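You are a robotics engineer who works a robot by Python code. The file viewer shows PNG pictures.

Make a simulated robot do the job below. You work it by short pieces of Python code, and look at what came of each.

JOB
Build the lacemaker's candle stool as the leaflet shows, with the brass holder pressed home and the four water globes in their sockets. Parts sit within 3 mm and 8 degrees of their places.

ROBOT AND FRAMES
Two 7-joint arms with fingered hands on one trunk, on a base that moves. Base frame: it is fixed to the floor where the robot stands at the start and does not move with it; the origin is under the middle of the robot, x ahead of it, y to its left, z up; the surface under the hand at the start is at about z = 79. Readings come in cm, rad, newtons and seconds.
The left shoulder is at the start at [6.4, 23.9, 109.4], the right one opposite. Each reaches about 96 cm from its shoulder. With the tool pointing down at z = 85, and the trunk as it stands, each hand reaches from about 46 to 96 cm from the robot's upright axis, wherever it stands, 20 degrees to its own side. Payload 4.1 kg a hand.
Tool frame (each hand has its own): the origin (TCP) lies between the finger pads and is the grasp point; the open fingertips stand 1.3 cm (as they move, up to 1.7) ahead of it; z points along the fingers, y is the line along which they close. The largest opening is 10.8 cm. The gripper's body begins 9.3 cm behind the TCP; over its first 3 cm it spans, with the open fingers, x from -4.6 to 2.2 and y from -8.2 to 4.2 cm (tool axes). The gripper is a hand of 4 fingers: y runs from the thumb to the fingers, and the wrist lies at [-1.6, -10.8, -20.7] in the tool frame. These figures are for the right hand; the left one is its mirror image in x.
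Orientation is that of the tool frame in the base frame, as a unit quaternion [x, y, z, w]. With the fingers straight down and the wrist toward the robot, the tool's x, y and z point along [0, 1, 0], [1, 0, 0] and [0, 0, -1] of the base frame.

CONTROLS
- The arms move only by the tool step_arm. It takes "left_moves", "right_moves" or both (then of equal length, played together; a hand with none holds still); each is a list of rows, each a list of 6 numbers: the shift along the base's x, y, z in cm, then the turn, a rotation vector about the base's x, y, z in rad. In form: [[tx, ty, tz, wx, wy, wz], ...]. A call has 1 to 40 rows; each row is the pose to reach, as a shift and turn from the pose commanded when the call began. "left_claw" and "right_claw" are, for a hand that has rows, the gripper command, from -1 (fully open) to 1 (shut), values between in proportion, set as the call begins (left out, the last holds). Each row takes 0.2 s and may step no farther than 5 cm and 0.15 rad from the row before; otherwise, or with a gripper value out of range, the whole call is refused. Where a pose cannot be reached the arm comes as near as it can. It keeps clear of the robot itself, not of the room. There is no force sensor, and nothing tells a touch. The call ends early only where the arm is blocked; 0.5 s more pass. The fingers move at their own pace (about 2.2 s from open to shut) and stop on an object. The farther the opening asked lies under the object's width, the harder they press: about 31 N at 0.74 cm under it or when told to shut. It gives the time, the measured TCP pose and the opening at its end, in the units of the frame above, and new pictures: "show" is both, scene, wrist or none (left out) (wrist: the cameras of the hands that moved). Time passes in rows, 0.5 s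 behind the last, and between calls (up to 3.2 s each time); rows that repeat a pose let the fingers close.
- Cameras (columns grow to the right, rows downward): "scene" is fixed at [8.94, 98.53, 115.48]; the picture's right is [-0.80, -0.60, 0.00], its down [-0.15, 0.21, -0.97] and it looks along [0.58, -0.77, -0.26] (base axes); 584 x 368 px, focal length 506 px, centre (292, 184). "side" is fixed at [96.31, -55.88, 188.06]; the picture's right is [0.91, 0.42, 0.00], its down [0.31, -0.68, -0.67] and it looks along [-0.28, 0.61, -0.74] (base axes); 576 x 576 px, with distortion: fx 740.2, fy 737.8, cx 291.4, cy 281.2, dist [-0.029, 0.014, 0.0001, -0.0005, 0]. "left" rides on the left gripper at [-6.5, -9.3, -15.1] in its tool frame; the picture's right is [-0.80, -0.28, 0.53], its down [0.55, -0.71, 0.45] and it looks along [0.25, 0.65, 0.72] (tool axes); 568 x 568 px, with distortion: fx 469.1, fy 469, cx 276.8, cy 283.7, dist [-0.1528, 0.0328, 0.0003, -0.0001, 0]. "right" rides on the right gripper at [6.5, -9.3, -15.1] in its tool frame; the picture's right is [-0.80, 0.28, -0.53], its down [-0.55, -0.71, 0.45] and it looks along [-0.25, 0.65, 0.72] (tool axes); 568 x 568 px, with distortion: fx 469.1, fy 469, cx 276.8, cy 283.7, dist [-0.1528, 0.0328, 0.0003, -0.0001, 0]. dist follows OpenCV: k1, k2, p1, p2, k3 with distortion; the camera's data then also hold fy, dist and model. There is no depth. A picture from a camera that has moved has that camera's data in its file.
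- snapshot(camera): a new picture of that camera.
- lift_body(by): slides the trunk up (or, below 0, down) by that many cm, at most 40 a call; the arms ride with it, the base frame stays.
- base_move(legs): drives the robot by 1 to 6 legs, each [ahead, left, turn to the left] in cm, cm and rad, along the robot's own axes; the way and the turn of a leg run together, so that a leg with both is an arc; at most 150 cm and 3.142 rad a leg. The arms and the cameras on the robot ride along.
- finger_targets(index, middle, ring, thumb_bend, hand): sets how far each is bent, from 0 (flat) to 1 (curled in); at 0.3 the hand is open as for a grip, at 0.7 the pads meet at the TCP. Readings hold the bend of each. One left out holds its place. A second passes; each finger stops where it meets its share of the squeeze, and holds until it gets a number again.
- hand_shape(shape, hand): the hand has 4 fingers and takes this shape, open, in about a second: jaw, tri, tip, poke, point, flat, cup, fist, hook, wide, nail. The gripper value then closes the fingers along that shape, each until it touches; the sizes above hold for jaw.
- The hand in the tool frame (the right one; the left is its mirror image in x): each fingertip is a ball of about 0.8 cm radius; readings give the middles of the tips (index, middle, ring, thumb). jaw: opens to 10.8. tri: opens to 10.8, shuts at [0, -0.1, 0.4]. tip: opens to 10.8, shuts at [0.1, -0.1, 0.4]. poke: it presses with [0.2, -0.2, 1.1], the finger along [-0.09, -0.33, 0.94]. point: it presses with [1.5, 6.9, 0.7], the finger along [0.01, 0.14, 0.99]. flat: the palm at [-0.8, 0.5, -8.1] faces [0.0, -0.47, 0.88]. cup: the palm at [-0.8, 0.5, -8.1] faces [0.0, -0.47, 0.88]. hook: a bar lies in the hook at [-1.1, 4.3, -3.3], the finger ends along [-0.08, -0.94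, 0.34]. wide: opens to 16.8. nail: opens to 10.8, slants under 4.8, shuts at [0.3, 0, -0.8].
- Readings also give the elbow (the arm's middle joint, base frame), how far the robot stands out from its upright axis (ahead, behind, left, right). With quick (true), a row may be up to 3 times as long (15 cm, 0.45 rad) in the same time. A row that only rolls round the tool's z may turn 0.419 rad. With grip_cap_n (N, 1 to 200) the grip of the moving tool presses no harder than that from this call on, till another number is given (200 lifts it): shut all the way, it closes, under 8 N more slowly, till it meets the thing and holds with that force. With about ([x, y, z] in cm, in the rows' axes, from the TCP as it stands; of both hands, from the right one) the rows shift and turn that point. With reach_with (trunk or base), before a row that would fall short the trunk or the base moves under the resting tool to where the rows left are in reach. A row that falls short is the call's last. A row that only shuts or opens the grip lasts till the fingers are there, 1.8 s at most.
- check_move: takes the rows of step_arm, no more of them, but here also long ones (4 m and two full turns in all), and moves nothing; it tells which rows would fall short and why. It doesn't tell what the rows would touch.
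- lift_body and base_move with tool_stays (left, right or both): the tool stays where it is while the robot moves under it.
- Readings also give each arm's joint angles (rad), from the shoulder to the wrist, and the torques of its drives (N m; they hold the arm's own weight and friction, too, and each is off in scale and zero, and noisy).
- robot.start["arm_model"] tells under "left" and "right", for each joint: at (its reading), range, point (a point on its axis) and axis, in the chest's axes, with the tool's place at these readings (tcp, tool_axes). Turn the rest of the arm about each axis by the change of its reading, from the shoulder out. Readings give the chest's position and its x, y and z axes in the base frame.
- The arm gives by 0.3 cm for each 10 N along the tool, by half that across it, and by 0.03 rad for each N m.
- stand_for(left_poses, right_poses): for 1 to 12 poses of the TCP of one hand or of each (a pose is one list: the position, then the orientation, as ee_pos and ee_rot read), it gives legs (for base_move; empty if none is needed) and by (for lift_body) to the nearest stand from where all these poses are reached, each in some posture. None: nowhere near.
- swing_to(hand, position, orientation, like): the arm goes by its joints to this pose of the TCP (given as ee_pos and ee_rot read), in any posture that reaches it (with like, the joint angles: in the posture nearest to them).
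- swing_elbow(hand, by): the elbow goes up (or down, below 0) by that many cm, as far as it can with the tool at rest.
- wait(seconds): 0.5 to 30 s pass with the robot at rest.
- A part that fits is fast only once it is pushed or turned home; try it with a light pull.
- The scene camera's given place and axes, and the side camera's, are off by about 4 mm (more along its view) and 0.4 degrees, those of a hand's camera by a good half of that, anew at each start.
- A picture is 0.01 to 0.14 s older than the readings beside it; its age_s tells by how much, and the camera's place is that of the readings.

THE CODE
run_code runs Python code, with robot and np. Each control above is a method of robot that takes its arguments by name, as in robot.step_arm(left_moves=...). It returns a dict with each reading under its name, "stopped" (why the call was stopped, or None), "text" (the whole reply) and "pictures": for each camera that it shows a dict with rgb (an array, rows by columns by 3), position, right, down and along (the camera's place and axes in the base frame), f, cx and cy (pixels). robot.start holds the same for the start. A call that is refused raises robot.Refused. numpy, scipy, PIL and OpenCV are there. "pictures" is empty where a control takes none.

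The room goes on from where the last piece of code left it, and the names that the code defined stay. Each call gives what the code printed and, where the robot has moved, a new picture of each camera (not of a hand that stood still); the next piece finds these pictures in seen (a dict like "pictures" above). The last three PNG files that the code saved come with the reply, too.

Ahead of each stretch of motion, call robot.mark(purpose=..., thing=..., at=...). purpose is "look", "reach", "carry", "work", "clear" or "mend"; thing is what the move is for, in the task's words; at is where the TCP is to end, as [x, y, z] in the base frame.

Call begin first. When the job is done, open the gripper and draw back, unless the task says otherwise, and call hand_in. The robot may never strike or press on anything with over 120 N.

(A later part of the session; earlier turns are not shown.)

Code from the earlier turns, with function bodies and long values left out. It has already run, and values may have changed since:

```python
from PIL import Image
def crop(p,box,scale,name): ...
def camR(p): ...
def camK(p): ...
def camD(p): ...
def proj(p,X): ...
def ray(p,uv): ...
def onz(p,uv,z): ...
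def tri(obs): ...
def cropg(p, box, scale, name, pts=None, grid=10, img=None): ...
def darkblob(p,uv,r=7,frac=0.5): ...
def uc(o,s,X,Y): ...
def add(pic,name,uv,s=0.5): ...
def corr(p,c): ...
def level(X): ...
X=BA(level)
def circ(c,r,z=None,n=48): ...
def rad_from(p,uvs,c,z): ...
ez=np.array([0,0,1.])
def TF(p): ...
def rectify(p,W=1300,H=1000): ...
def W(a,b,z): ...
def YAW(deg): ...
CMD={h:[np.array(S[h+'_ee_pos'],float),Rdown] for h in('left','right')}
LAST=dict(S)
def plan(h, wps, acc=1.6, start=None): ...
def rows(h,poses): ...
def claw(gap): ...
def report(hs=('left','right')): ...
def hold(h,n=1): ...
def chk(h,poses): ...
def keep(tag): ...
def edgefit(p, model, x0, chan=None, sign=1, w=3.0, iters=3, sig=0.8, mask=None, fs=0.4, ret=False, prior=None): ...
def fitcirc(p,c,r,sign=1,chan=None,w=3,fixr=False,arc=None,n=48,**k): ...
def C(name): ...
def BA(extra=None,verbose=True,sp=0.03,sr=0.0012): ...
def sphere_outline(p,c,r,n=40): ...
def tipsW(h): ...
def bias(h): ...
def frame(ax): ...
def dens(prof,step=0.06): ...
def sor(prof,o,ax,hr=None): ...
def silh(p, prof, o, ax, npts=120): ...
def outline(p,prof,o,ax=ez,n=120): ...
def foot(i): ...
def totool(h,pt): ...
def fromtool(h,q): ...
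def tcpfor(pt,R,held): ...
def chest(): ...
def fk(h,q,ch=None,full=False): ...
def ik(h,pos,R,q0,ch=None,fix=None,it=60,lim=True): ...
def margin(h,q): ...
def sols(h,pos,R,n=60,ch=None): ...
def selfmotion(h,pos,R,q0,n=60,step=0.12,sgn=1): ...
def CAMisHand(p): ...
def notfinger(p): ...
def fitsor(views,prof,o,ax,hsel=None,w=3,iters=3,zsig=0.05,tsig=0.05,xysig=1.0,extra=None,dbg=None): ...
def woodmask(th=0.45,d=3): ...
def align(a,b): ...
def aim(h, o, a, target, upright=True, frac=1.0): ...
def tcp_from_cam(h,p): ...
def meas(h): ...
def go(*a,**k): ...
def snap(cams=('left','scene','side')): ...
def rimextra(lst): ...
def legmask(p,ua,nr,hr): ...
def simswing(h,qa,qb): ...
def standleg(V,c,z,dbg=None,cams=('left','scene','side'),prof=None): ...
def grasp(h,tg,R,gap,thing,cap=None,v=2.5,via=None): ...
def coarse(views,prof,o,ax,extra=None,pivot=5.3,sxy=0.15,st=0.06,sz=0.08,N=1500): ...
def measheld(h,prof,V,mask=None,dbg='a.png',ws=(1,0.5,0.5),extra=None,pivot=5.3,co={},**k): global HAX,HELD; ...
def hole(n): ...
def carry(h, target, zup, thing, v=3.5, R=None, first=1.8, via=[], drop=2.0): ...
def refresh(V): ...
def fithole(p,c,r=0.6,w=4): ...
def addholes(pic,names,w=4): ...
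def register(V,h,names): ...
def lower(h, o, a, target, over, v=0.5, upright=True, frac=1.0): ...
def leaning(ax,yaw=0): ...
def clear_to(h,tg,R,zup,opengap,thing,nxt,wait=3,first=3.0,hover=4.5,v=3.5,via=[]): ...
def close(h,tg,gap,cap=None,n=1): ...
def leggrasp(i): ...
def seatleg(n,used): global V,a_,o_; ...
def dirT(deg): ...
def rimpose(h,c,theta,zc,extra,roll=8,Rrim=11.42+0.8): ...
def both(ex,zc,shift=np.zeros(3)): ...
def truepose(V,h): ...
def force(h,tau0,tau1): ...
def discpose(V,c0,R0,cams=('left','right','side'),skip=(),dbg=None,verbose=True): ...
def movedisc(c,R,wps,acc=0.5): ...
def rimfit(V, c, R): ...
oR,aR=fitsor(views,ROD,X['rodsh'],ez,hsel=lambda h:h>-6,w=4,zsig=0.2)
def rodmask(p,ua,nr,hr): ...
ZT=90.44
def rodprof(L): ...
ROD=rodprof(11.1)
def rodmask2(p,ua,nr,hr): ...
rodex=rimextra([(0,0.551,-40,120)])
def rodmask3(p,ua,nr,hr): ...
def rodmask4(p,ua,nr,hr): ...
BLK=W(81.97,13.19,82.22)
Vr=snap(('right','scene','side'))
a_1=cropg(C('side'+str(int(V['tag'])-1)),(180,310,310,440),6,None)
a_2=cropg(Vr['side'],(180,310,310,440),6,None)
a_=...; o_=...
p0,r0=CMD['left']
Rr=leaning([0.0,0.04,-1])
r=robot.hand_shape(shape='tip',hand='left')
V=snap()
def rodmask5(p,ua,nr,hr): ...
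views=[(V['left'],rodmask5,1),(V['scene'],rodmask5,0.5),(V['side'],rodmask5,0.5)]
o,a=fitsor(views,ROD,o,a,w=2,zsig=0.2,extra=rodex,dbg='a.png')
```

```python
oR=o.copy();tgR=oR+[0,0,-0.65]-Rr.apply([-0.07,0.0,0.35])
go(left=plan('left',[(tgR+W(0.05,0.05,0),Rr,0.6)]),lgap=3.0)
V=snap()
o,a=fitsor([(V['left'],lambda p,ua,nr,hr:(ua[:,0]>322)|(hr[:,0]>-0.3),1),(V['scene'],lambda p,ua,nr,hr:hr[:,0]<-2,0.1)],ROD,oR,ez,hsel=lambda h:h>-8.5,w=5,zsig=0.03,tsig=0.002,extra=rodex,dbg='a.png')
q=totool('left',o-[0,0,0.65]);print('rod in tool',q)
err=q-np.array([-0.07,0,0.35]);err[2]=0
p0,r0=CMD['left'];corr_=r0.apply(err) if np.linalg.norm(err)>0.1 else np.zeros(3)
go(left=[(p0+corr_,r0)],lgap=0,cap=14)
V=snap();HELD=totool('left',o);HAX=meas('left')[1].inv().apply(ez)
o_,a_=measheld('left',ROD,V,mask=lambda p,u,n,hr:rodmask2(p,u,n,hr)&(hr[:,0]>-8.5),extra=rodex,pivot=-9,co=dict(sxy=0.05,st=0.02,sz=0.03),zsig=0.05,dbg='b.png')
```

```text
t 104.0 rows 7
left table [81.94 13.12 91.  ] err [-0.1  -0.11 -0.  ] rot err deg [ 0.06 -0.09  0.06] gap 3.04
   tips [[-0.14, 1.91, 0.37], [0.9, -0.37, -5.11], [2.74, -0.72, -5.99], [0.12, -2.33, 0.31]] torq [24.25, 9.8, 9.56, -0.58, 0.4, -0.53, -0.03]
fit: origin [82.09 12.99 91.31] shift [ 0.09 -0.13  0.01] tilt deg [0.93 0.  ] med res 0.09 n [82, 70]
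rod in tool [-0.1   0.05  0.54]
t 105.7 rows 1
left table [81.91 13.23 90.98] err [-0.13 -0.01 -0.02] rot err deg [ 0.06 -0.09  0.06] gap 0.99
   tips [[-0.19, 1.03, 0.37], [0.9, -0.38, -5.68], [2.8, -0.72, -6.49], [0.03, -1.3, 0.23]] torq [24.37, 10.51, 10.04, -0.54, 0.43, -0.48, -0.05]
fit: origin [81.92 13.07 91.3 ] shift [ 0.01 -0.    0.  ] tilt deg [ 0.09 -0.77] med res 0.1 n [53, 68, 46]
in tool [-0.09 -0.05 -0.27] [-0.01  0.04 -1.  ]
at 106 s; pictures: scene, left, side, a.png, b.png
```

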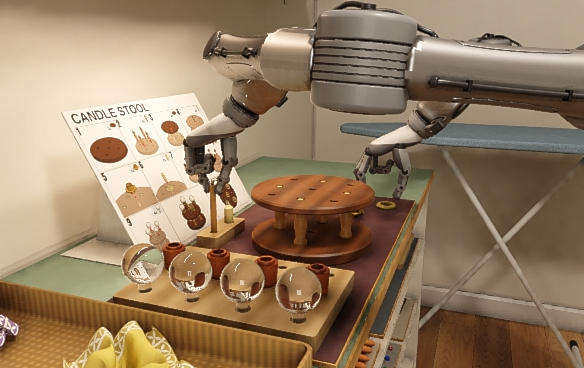

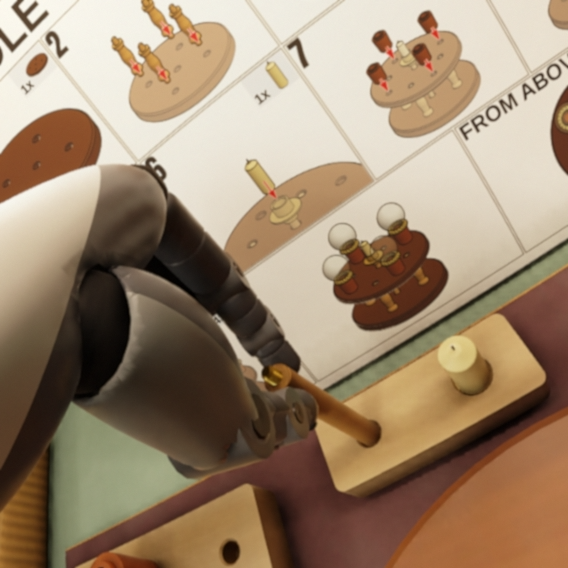

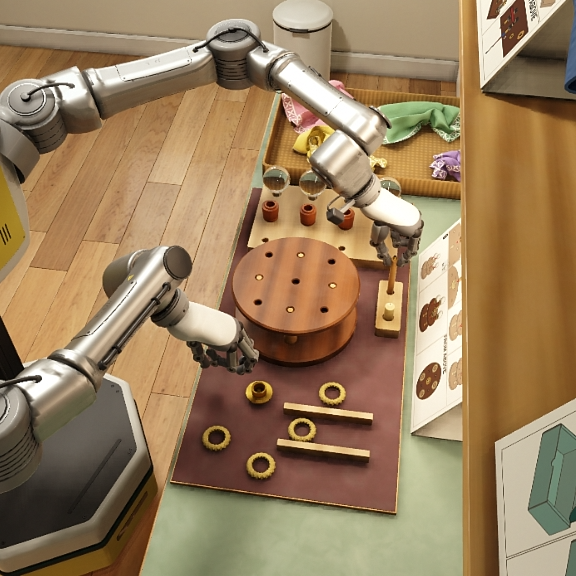

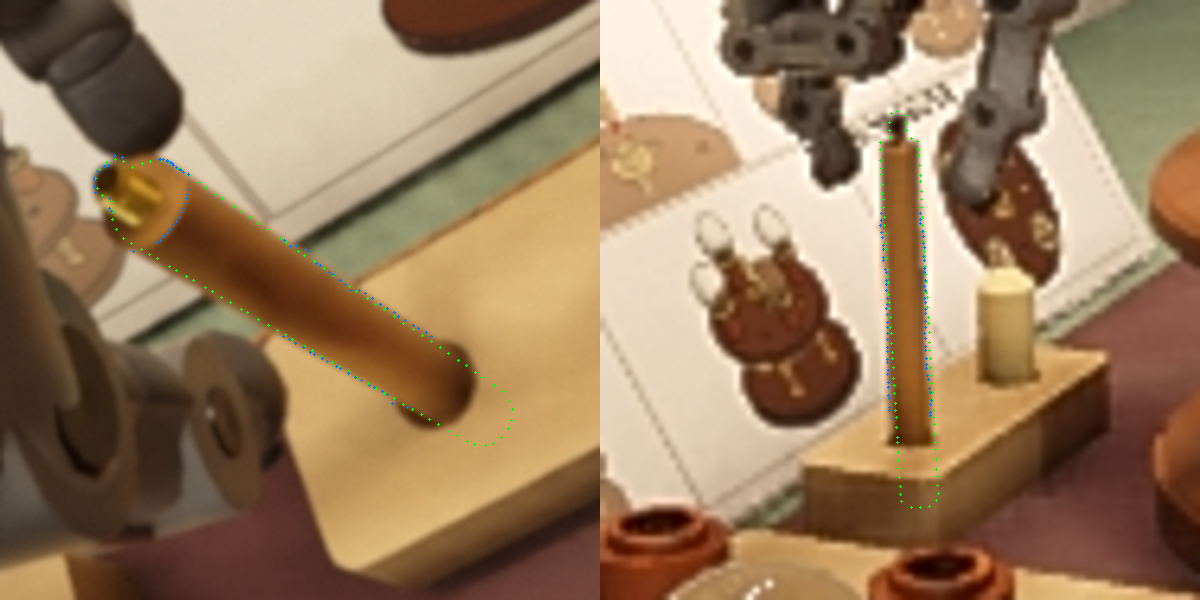

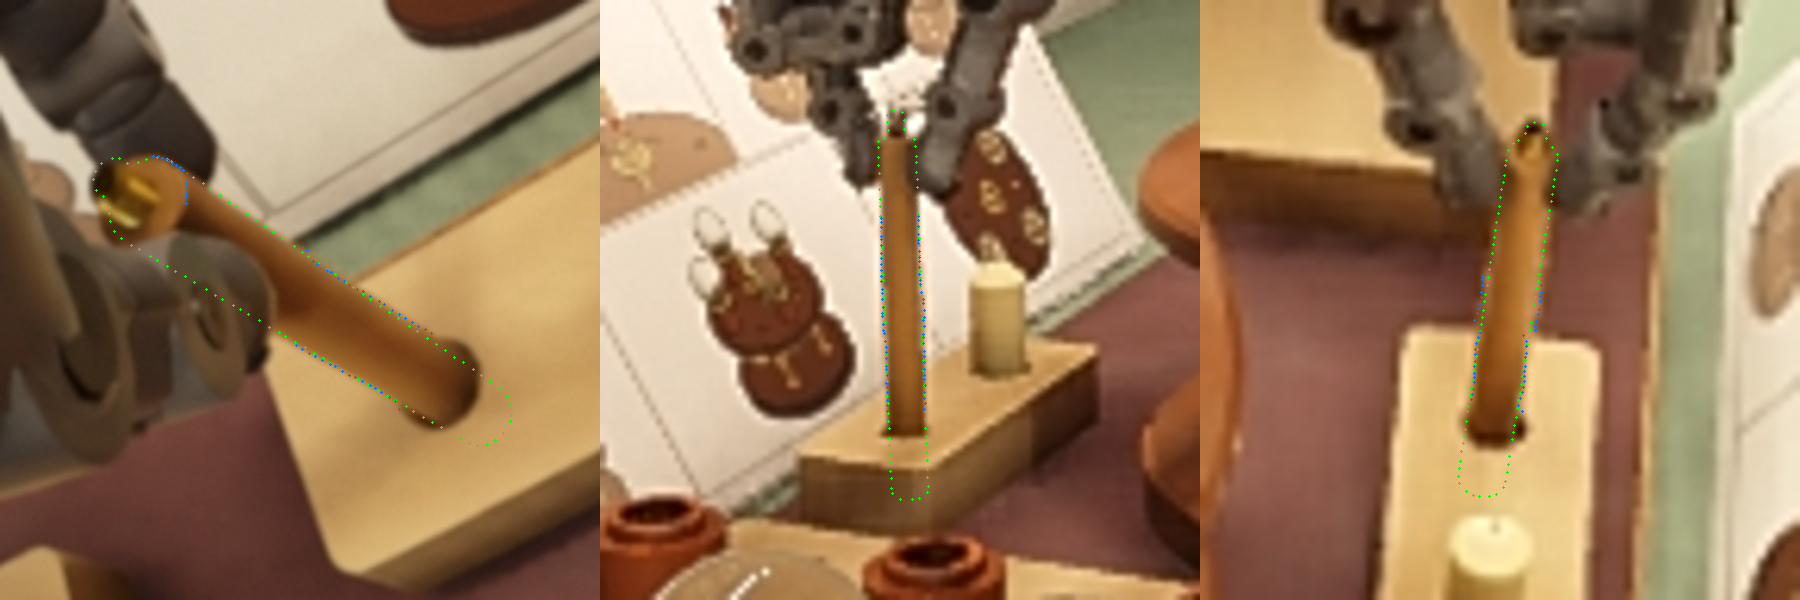

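```python
carry('left',np.array([*X['s4'][:2],ZT+11.1+0.7]),103.0,'centre rod',first=2.6,v=3.0,drop=10.3)
V=snap();register(V,'left',['s0','s2','s6','s8'])
o_,a_=measheld('left',ROD,V,mask=rodmask2,extra=rodex,pivot=-0.6,co=dict(sxy=0.08,st=0.05,sz=0.1),zsig=0.2)
print('end off hole',TF(o_-11.1*a_-X['s4']));report(['left'])
```

```text
registered on ['s6', 's8'] [ 0.02 -0.08  0.01] [-0.04  0.    0.04] res 0.3
fit: origin [ 64.54   5.98 102.35] shift [-0.2  -0.06  0.12] tilt deg [0.12 0.17] med res 0.13 n [80, 100, 80]
in tool [-0.31 -0.18 -0.34] [-0.    0.03 -1.  ]
end off hole [-0.24 -0.03  0.9 ]
left table [ 64.73   6.29 102.01] err [-0.08  0.22  0.04] rot err deg [0.25 0.29 0.08] gap 0.84
   tips [[-0.19, 1.03, 0.37], [0.89, -0.29, -6.22], [2.65, -0.52, -7.1], [0.06, -1.18, 0.28]] torq [20.35, 7.2, 9.34, -2.63, 0.24, -0.23, -0.1]
at 109 s; pictures: scene, left, side, a.png
```

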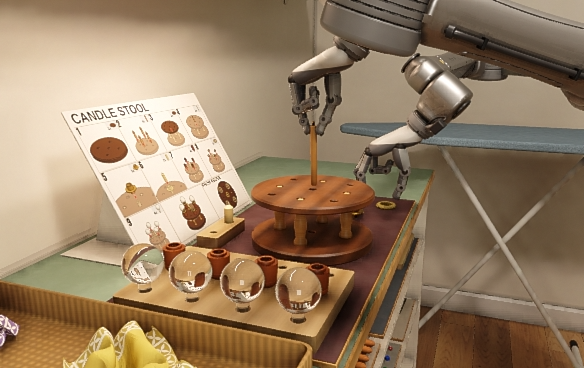

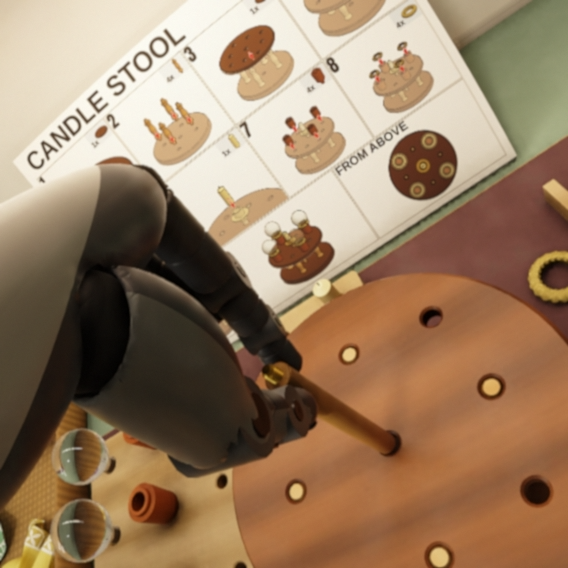

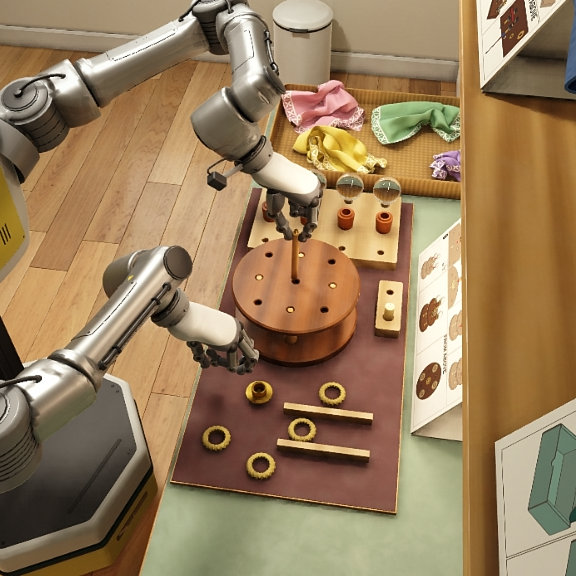

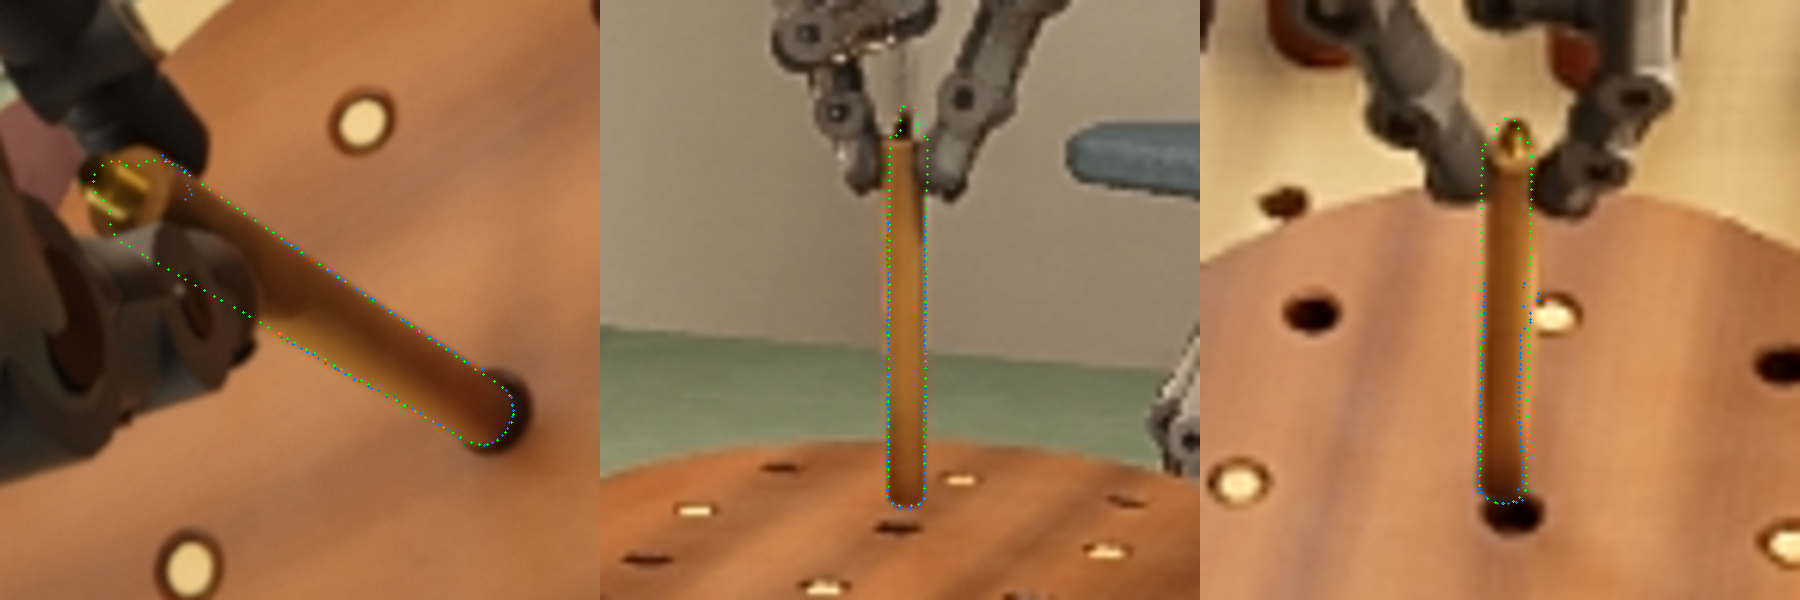

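```python
def rodmask6(p,ua,nr,hr):
    if CAMisHand(p): return ((ua[:,0]>322)&(hr[:,0]<-1))|((hr[:,0]>-0.01)&(ua[:,1]<386))
    return ((hr[:,0]<-2.2)|(hr[:,0]>0.1)) if p['f']<600 else ((hr[:,0]<-4)&(nr[:,0]<0.3))|(hr[:,0]>0.3)
HELD=np.array([-0.09,-0.03,-0.27]);HAX=np.array([0.015,0.045,-1]);HAX/=np.linalg.norm(HAX)
o_,a_=measheld('left',ROD,V,mask=rodmask6,extra=rodex,pivot=-0.6,co=dict(sxy=0.04,st=0.012,sz=0.05),zsig=0.1)
print('end off hole',TF(o_-11.1*a_-X['s4']))
```

```text
fit: origin [ 64.7    6.05 102.5 ] shift [-0.01 -0.05  0.07] tilt deg [1.22 0.69] med res 0.14 n [107, 109, 51]
in tool [-0.24 -0.02 -0.49] [ 0.    0.05 -1.  ]
end off hole [-0.3  -0.06  1.06]
at 109 s; pictures: a.png
```

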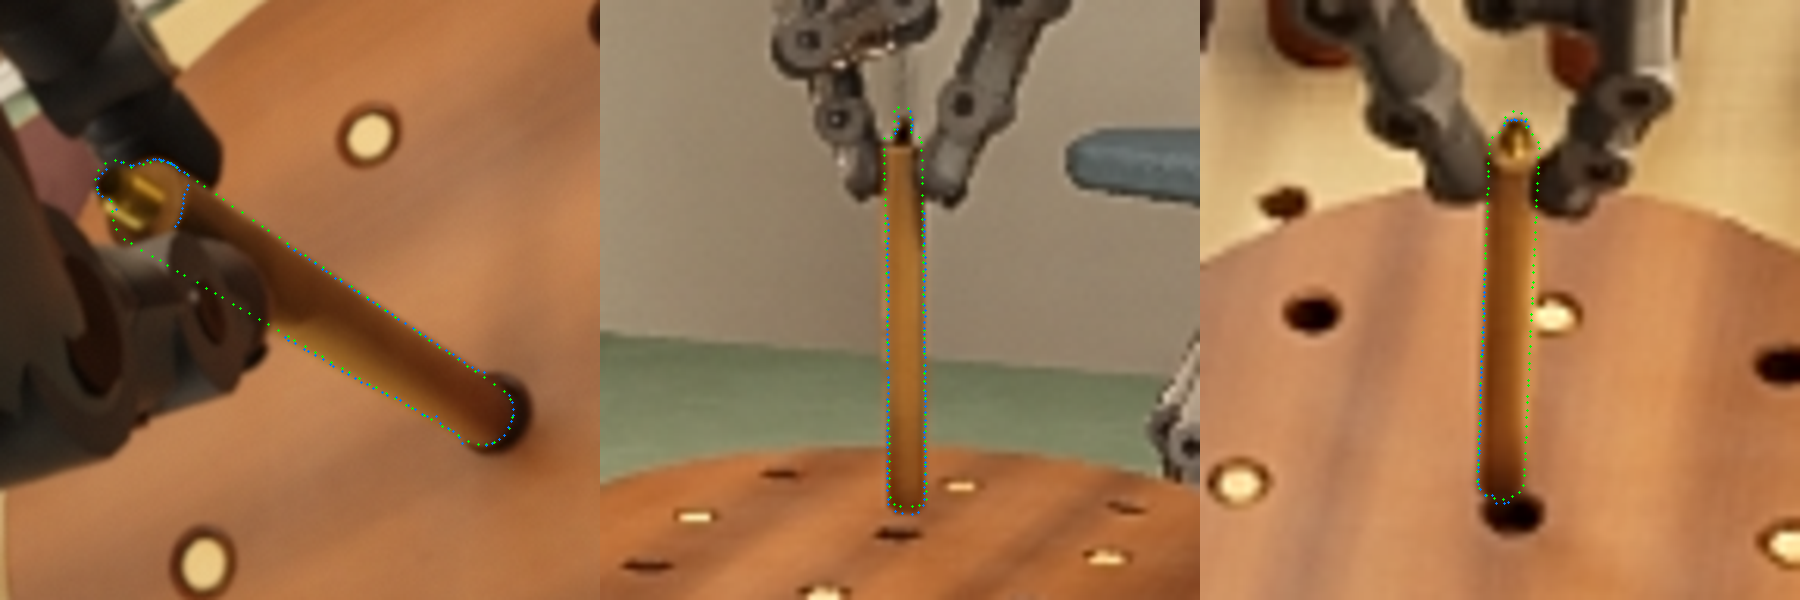

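```python
LR=11.2;ROD=rodprof(LR)
tp,tr_=aim('left',o_,a_,np.array([*X['s4'][:2],ZT+LR+0.3]))
go(left=plan('left',[(tp,tr_,0.4)]),quiet=True)
V=snap();register(V,'left',['s0','s2','s6','s8'])
o_,a_=measheld('left',ROD,V,mask=rodmask6,extra=rodex,pivot=-0.6,co=dict(sxy=0.06,st=0.008,sz=0.06),zsig=0.1)
d=TF(o_-LR*a_-X['s4']);print('end off hole',d)
if np.linalg.norm(d[:2])<0.13:
    p0,r0=CMD['left'];sh_=-W(d[0],d[1],0)*0.6
    go(left=plan('left',[(p0+sh_+[0,0,-1.4],r0,0.35)]),quiet=True)
    V=snap();register(V,'left',['s0','s2','s6','s8'])
    o_,a_=measheld('left',ROD,V,mask=lambda p,u,n,hr:rodmask6(p,u,n,hr)&(hr[:,0]>-9.5),extra=rodex,pivot=-0.6,co=dict(sxy=0.06,st=0.01,sz=0.15),zsig=0.2,dbg='b.png')
    print('end off hole',TF(o_-LR*a_-X['s4']))
```

```text
registered on ['s6', 's8'] [-0.05 -0.03 -0.01] [-0.03  0.03  0.  ] res 0.5
fit: origin [ 64.87   5.81 101.86] shift [ 0.06  0.01 -0.06] tilt deg [0.78 0.5 ] med res 0.15 n [112, 108, 51]
in tool [-0.15  0.   -0.5 ] [ 0.01  0.07 -1.  ]
end off hole [-0.05 -0.27  0.31]
at 110 s; pictures: scene, left, side, a.png
```

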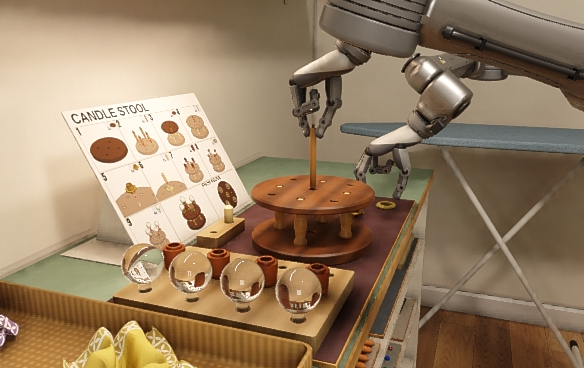

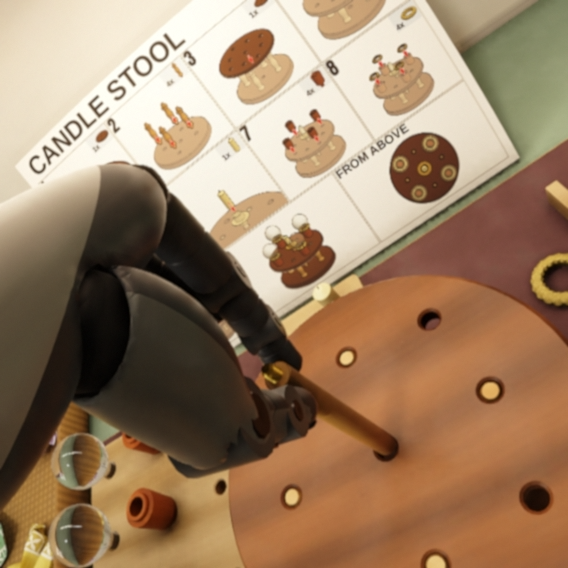

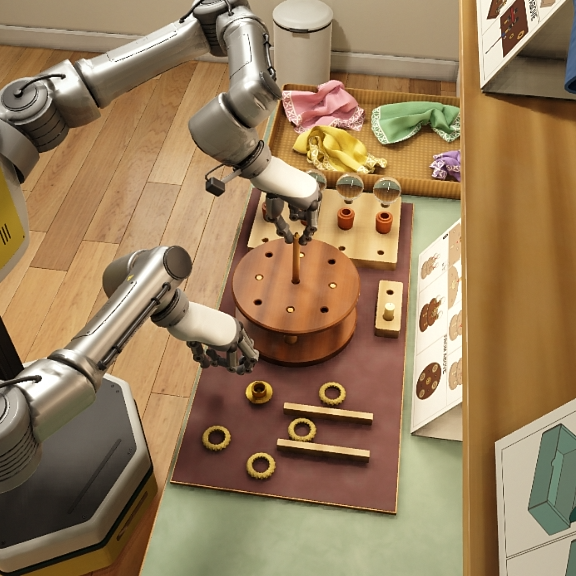

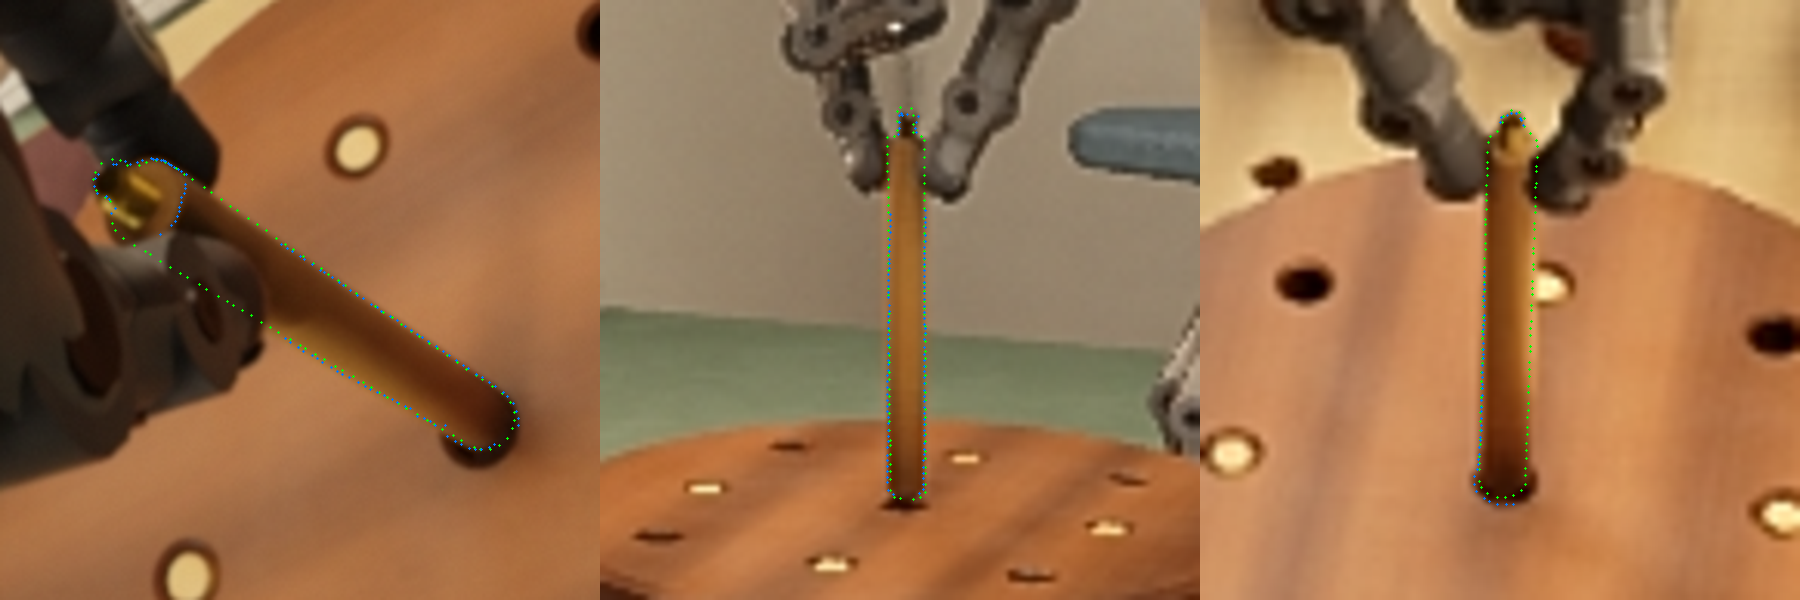

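```python
def truecmd(V,h):
    p,R=truepose(V,h);print(h,'true-cmd',TF(p-CMD[h][0]),np.degrees(TF((R*CMD[h][1].inv()).as_rotvec())),'read-cmd',TF(meas(h)[0]-CMD[h][0]));return p,R
truecmd(V,'left');report(['left'])
p0,r0=CMD['left']
tp,tr_=aim('left',o_,a_,np.array([*X['s4'][:2],ZT+LR+0.18]),frac=0.0)
print(TF(tp-p0))
go(left=plan('left',[(p0+W(0.03,0.24,-0.05),r0,0.3)]),quiet=True)
V=snap();register(V,'left',['s0','s2','s6','s8']);truecmd(V,'left')
o_,a_=measheld('left',ROD,V,mask=rodmask6,extra=rodex,pivot=-0.6,co=dict(sxy=0.06,st=0.008,sz=0.06),zsig=0.1)
d=TF(o_-LR*a_-X['s4']);print('end off hole',d)
```

```text
left true-cmd [ 0.04 -0.02  0.01] [-0.02  0.19  0.16] read-cmd [ 0.   -0.05 -0.05]
left table [ 64.89   5.96 101.36] err [ 0.   -0.05 -0.05] rot err deg [-0.03  0.23  0.16] gap 0.82
   tips [[-0.19, 1.03, 0.37], [0.89, -0.29, -6.22], [2.65, -0.52, -7.1], [-0.13, -1.19, 0.25]] torq [19.99, 6.65, 9.09, -2.33, 0.01, -0.27, -0.05]
[-0.11  0.17 -0.04]
registered on ['s6', 's8'] [-0.04  0.02  0.01] [ 0.01  0.03 -0.01] res 0.1
left true-cmd [ 0.08  0.02 -0.04] [0.04 0.16 0.1 ] read-cmd [ 0.07 -0.03 -0.04]
fit: origin [ 64.87   6.05 101.87] shift [ 0.02 -0.01  0.  ] tilt deg [ 0.34 -0.05] med res 0.15 n [108, 105, 45]
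in tool [-0.16 -0.09 -0.56] [-0.    0.06 -1.  ]
end off hole [0.04 0.08 0.32]
at 110 s; pictures: scene, left, side, a.png
```

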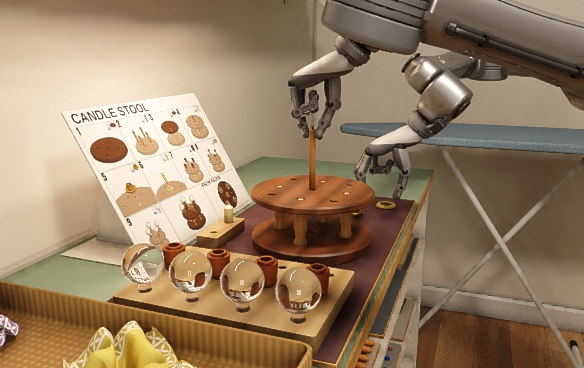

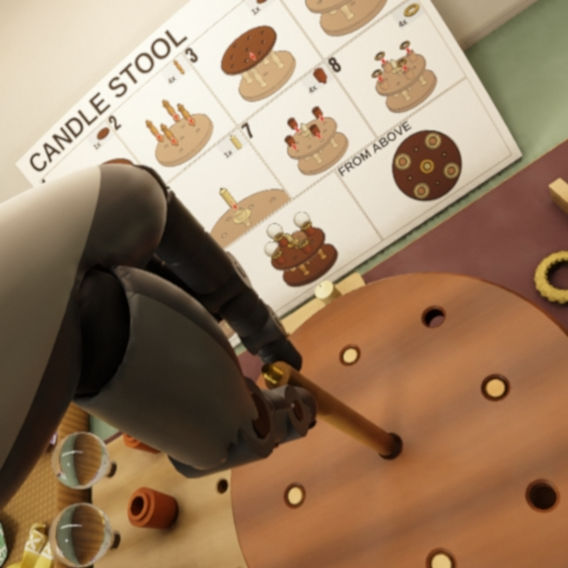

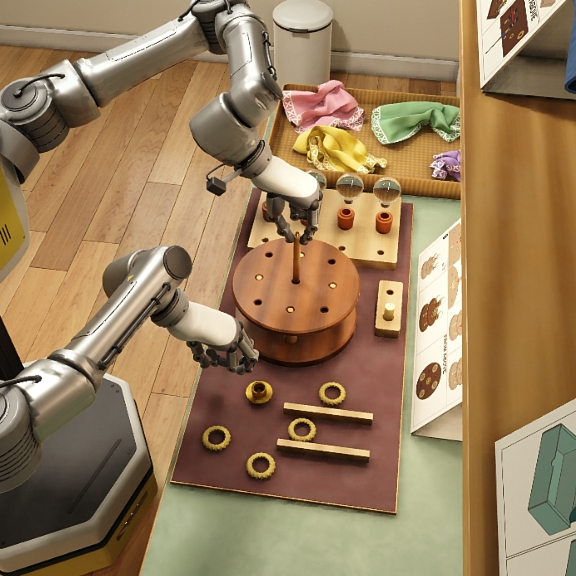

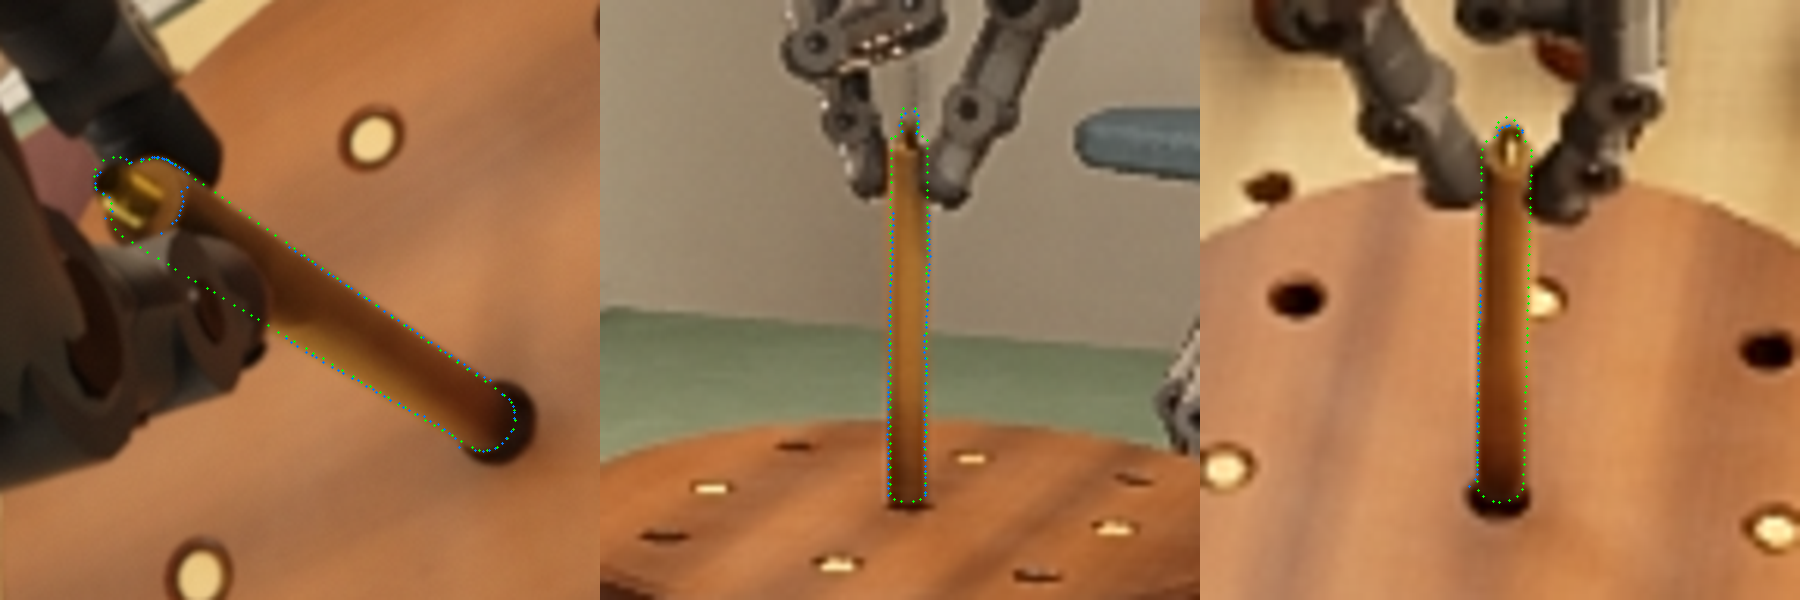

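```python
p0,r0=CMD['left']
go(left=plan('left',[(p0+W(0.0,-0.05,-0.1),r0,0.3,0.05),(p0+W(-0.02,-0.05,-1.6),r0,0.35)]),quiet=True)
V=snap();register(V,'left',['s0','s2','s6','s8']);truecmd(V,'left')
o_,a_=measheld('left',ROD,V,mask=lambda p,u,n,hr:rodmask6(p,u,n,hr)&(hr[:,0]>-9.3),extra=rodex,pivot=-0.6,co=dict(sxy=0.06,st=0.01,sz=0.2),zsig=0.2,dbg='b.png')
print('end off hole',TF(o_-LR*a_-X['s4']))
```

```text
registered on ['s2', 's6', 's8'] [ 0.02 -0.04  0.13] [-0.09 -0.05 -0.  ] res 10.0
left true-cmd [ 0.04 -0.02 -0.01] [ 0.    0.12 -0.03] read-cmd [-0.1   0.01  0.07]
fit: origin [ 64.8    6.02 100.28] shift [-0.01 -0.02  0.03] tilt deg [0.3  0.39] med res 0.1 n [86, 87, 35]
in tool [-0.18  0.02 -0.45] [ 0.01  0.06 -1.  ]
end off hole [-0.02 -0.04 -1.27]
at 112 s; pictures: scene, left, side, b.png
```

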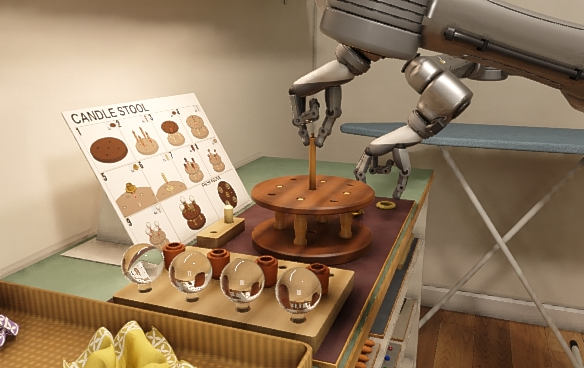

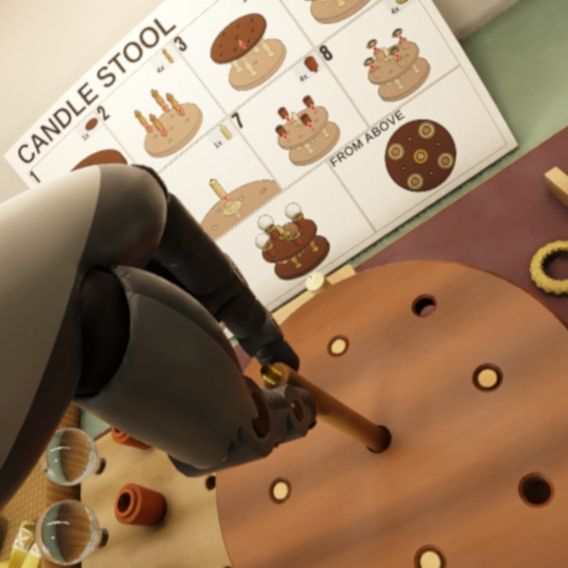

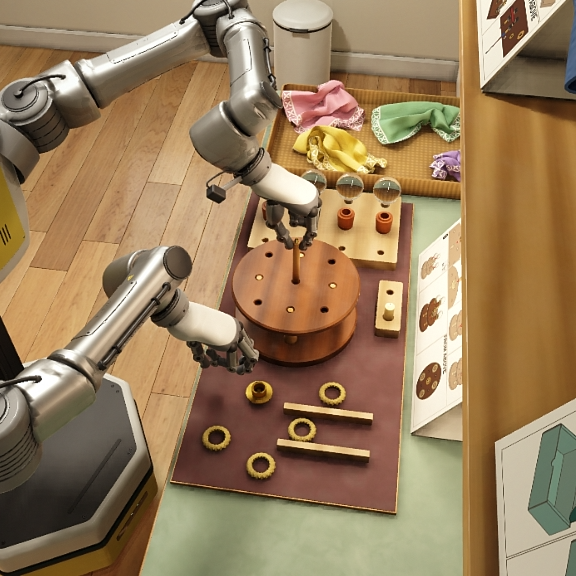

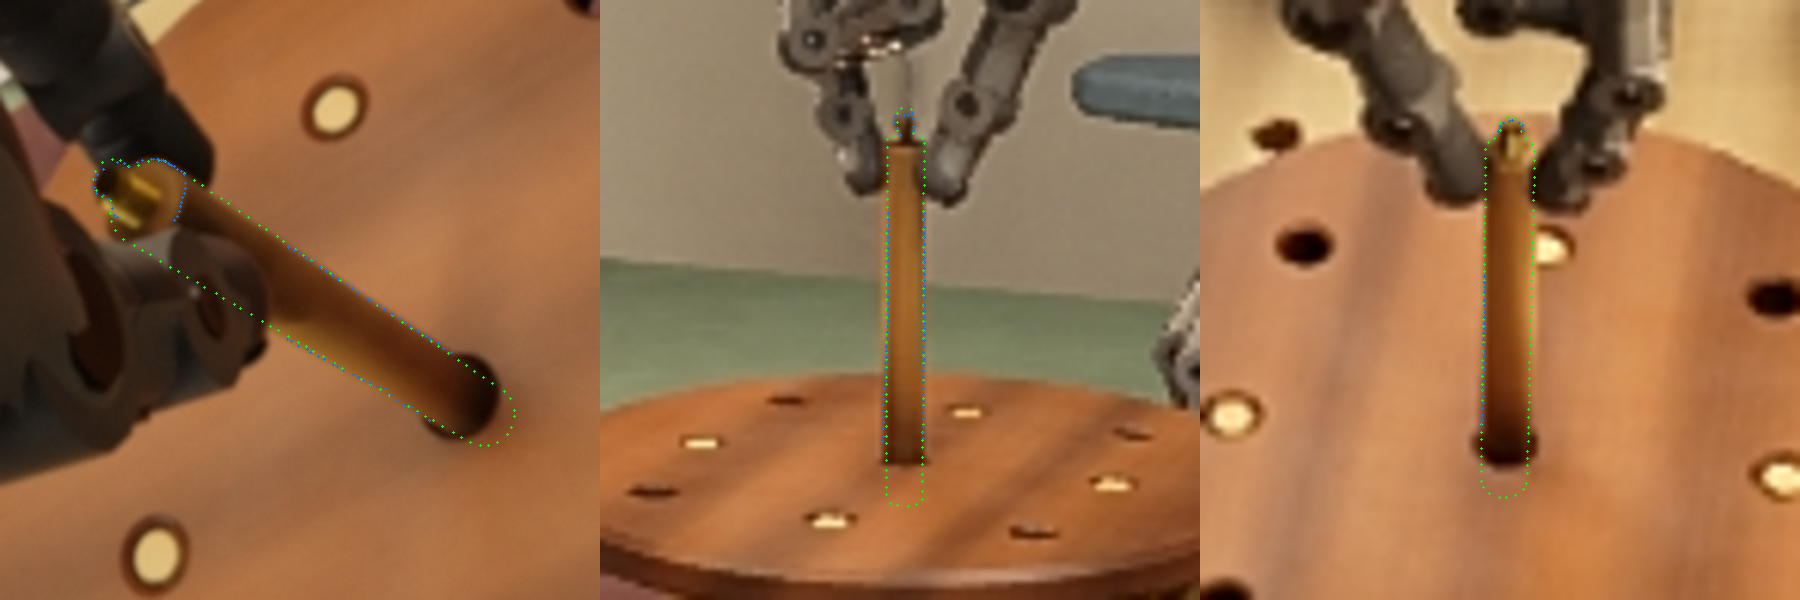

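```python
p0,r0=CMD['left']
go(left=plan('left',[(p0+W(0.0,0.0,-6.6),r0,0.9)]),quiet=True)
V=snap();register(V,'left',['s0','s6','s8']);truecmd(V,'left')
def rodmask7(p,ua,nr,hr):
    if CAMisHand(p): return ((hr[:,0]>-0.01)&(ua[:,1]<386))|((hr[:,0]>-2.6)&(hr[:,0]<-0.8)&(nr[:,1]<0))
    return (((hr[:,0]<-2)&(hr[:,0]>-3))|(hr[:,0]<-8.8)|(hr[:,0]>0.1)) if p['f']<600 else ((hr[:,0]<-2)&(hr[:,0]>-3))|(hr[:,0]>0.3)
o_,a_=measheld('left',ROD,V,mask=rodmask7,extra=rodex,pivot=-0.6,co=dict(sxy=0.05,st=0.008,sz=0.1),zsig=0.2,tsig=0.015)
print('end off hole',TF(o_-LR*a_-hole('bC')))
p=V['scene'];g=np.clip(255*(p['rgb']/110.)**0.8,0,255).astype(np.uint8)
cropg(p,(295,208,330,240),26,'b.png',np.vstack([proj(p,circ(X['bC'],0.6)),outline(p,ROD,o_,a_,200)]),img=g);
```

```text
registered on ['s6', 's8'] [-0.01  0.06 -0.05] [ 0.02 -0.   -0.01] res 0.3
left true-cmd [ 0.03 -0.03  0.09] [-0.09  0.3   0.17] read-cmd [ 0.11 -0.06  0.08]
fit: origin [64.83  6.04 93.74] shift [-0.01 -0.02  0.01] tilt deg [0.54 0.42] med res 0.17 n [52, 49, 20]
in tool [-0.09 -0.15 -0.51] [ 0.01  0.06 -1.  ]
end off hole [-0.05 -0.06  0.48]
at 114 s; pictures: scene, left, side, a.png, b.png
```

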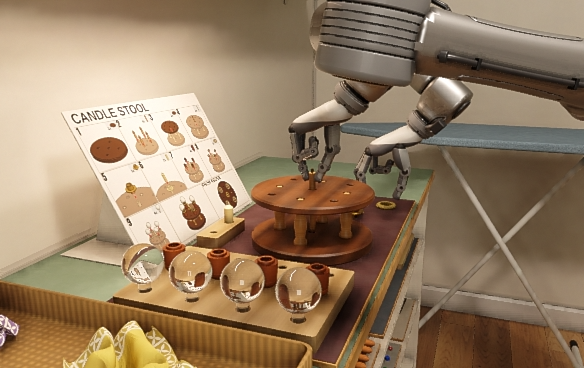

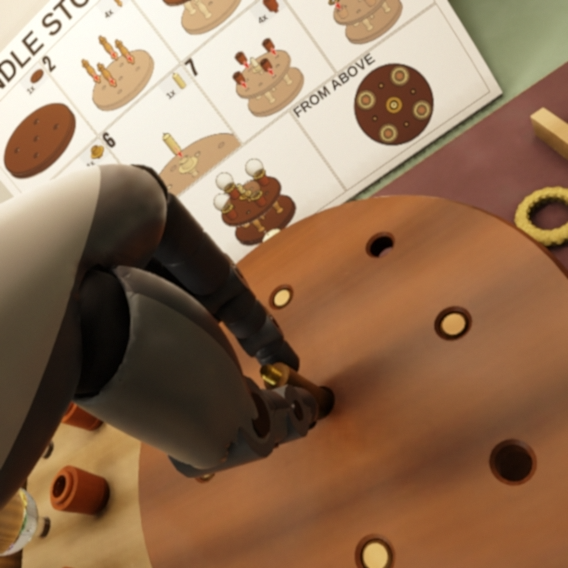

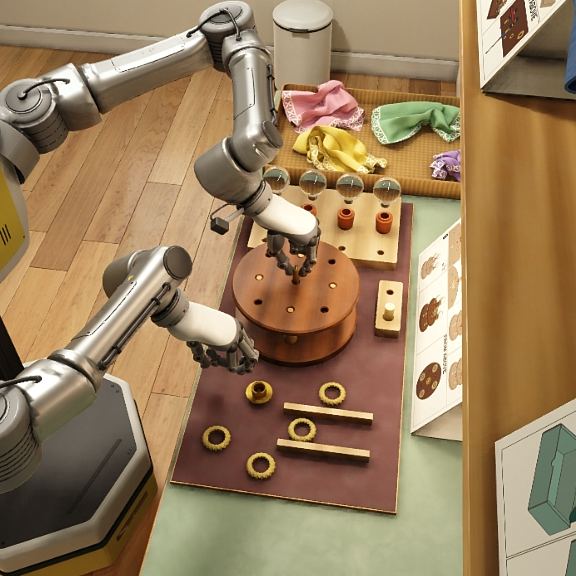

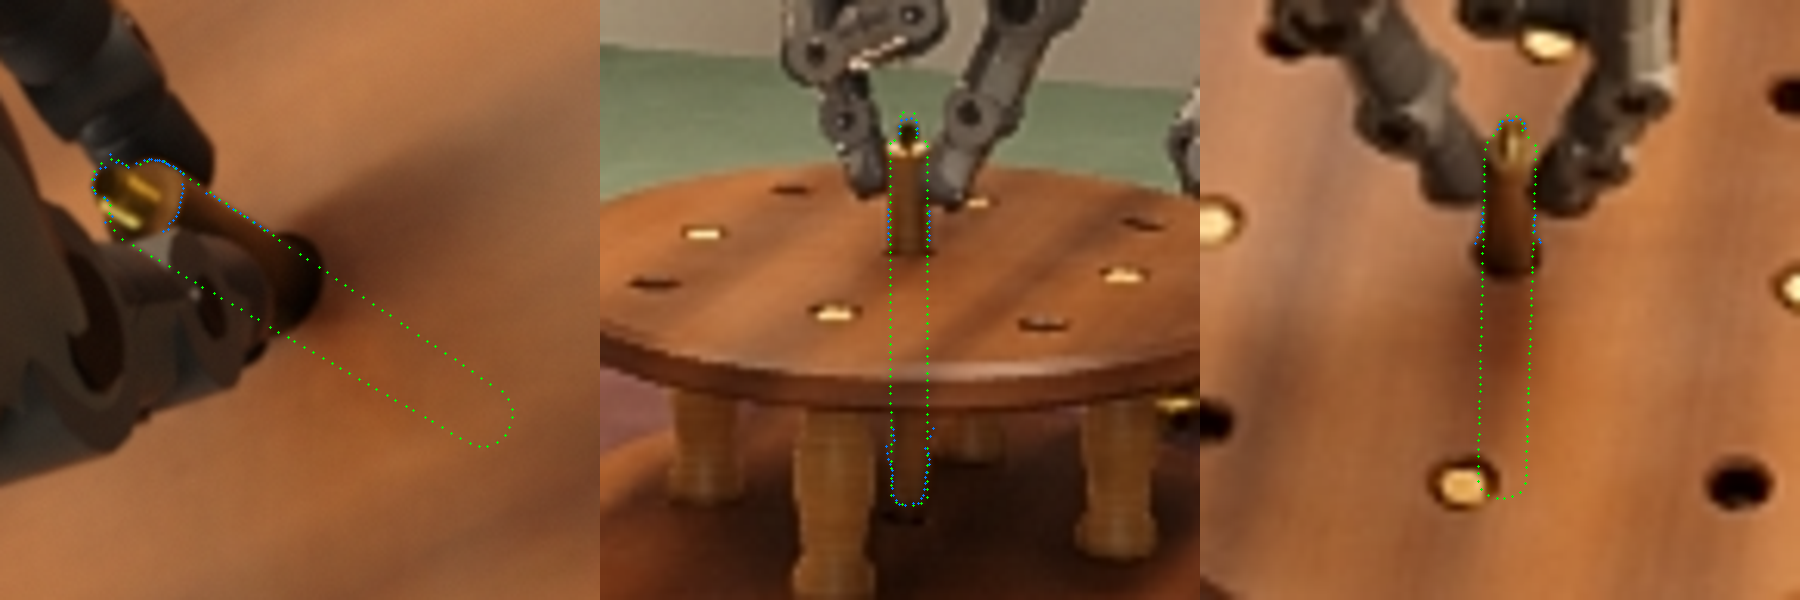

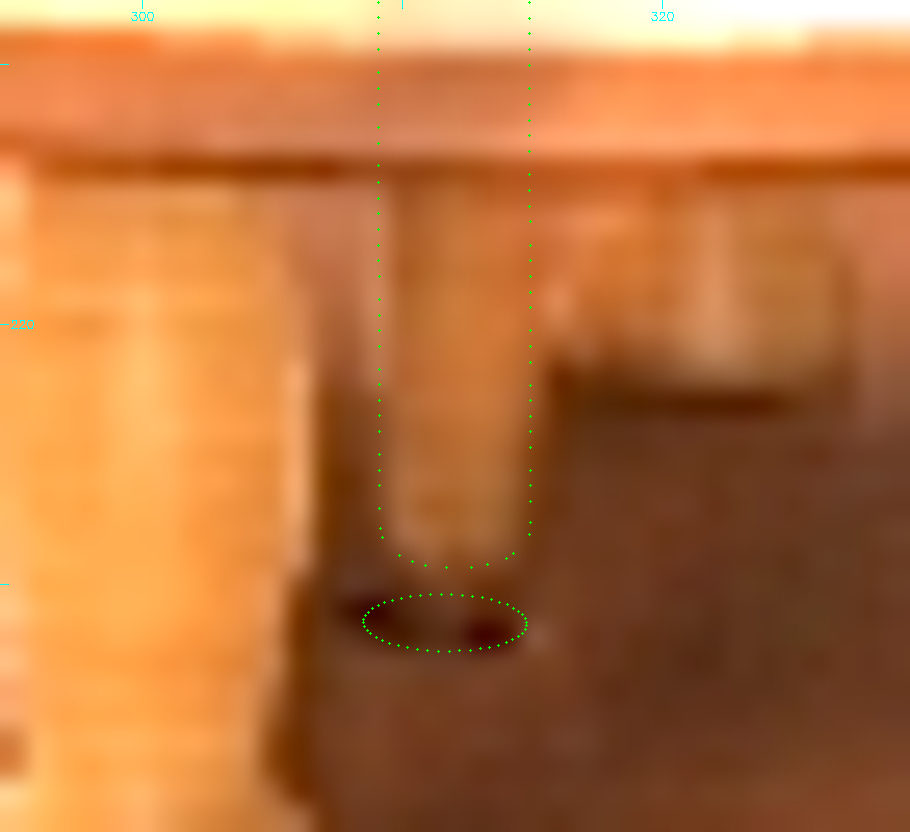

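```python
p0,r0=CMD['left']
go(left=plan('left',[(p0+W(-0.04,-0.02,-1.5),r0,0.3)]))
V=snap();register(V,'left',['s0','s6','s8']);truecmd(V,'left')
o_,a_=measheld('left',ROD,V,mask=lambda p,u,n,hr:rodmask7(p,u,n,hr)&(hr[:,0]>-9.8),extra=rodex,pivot=-0.6,co=dict(sxy=0.05,st=0.005,sz=0.3),zsig=0.3,tsig=0.01)
print('end off hole',TF(o_-LR*a_-hole('bC')))
p=V['scene'];g=np.clip(255*(p['rgb']/110.)**0.8,0,255).astype(np.uint8)
cropg(p,(295,208,330,240),26,'b.png',np.vstack([proj(p,circ(X['bC'],0.6))]),img=g);
```

```text
t 115.6 rows 6
left table [64.75  6.08 92.21] err [-0.1  -0.09  0.55] rot err deg [-0.12 -0.29  0.24] gap 0.91
   tips [[-0.14, 0.96, 0.39], [0.89, -0.29, -6.22], [2.65, -0.52, -7.1], [-0.11, -1.15, 0.07]] torq [14.38, 4.85, 4.91, -0.33, 1.02, -0.14, -0.11]
registered on ['s6', 's8'] [-0.08 -0.12  0.07] [-0.05  0.04  0.01] res 0.2
left true-cmd [-0.01 -0.02  0.6 ] [ 0.03 -0.01  0.19] read-cmd [-0.17 -0.04  0.54]
fit: origin [64.69  6.03 93.26] shift [ 0.03  0.07 -0.09] tilt deg [-0.04  2.43] med res 0.2 n [53, 24, 13]
in tool [-0.1   0.07 -1.06] [ 0.04  0.06 -1.  ]
end off hole [-0.07 -0.45  0.01]
at 116 s; pictures: scene, left, side, a.png, b.png
```

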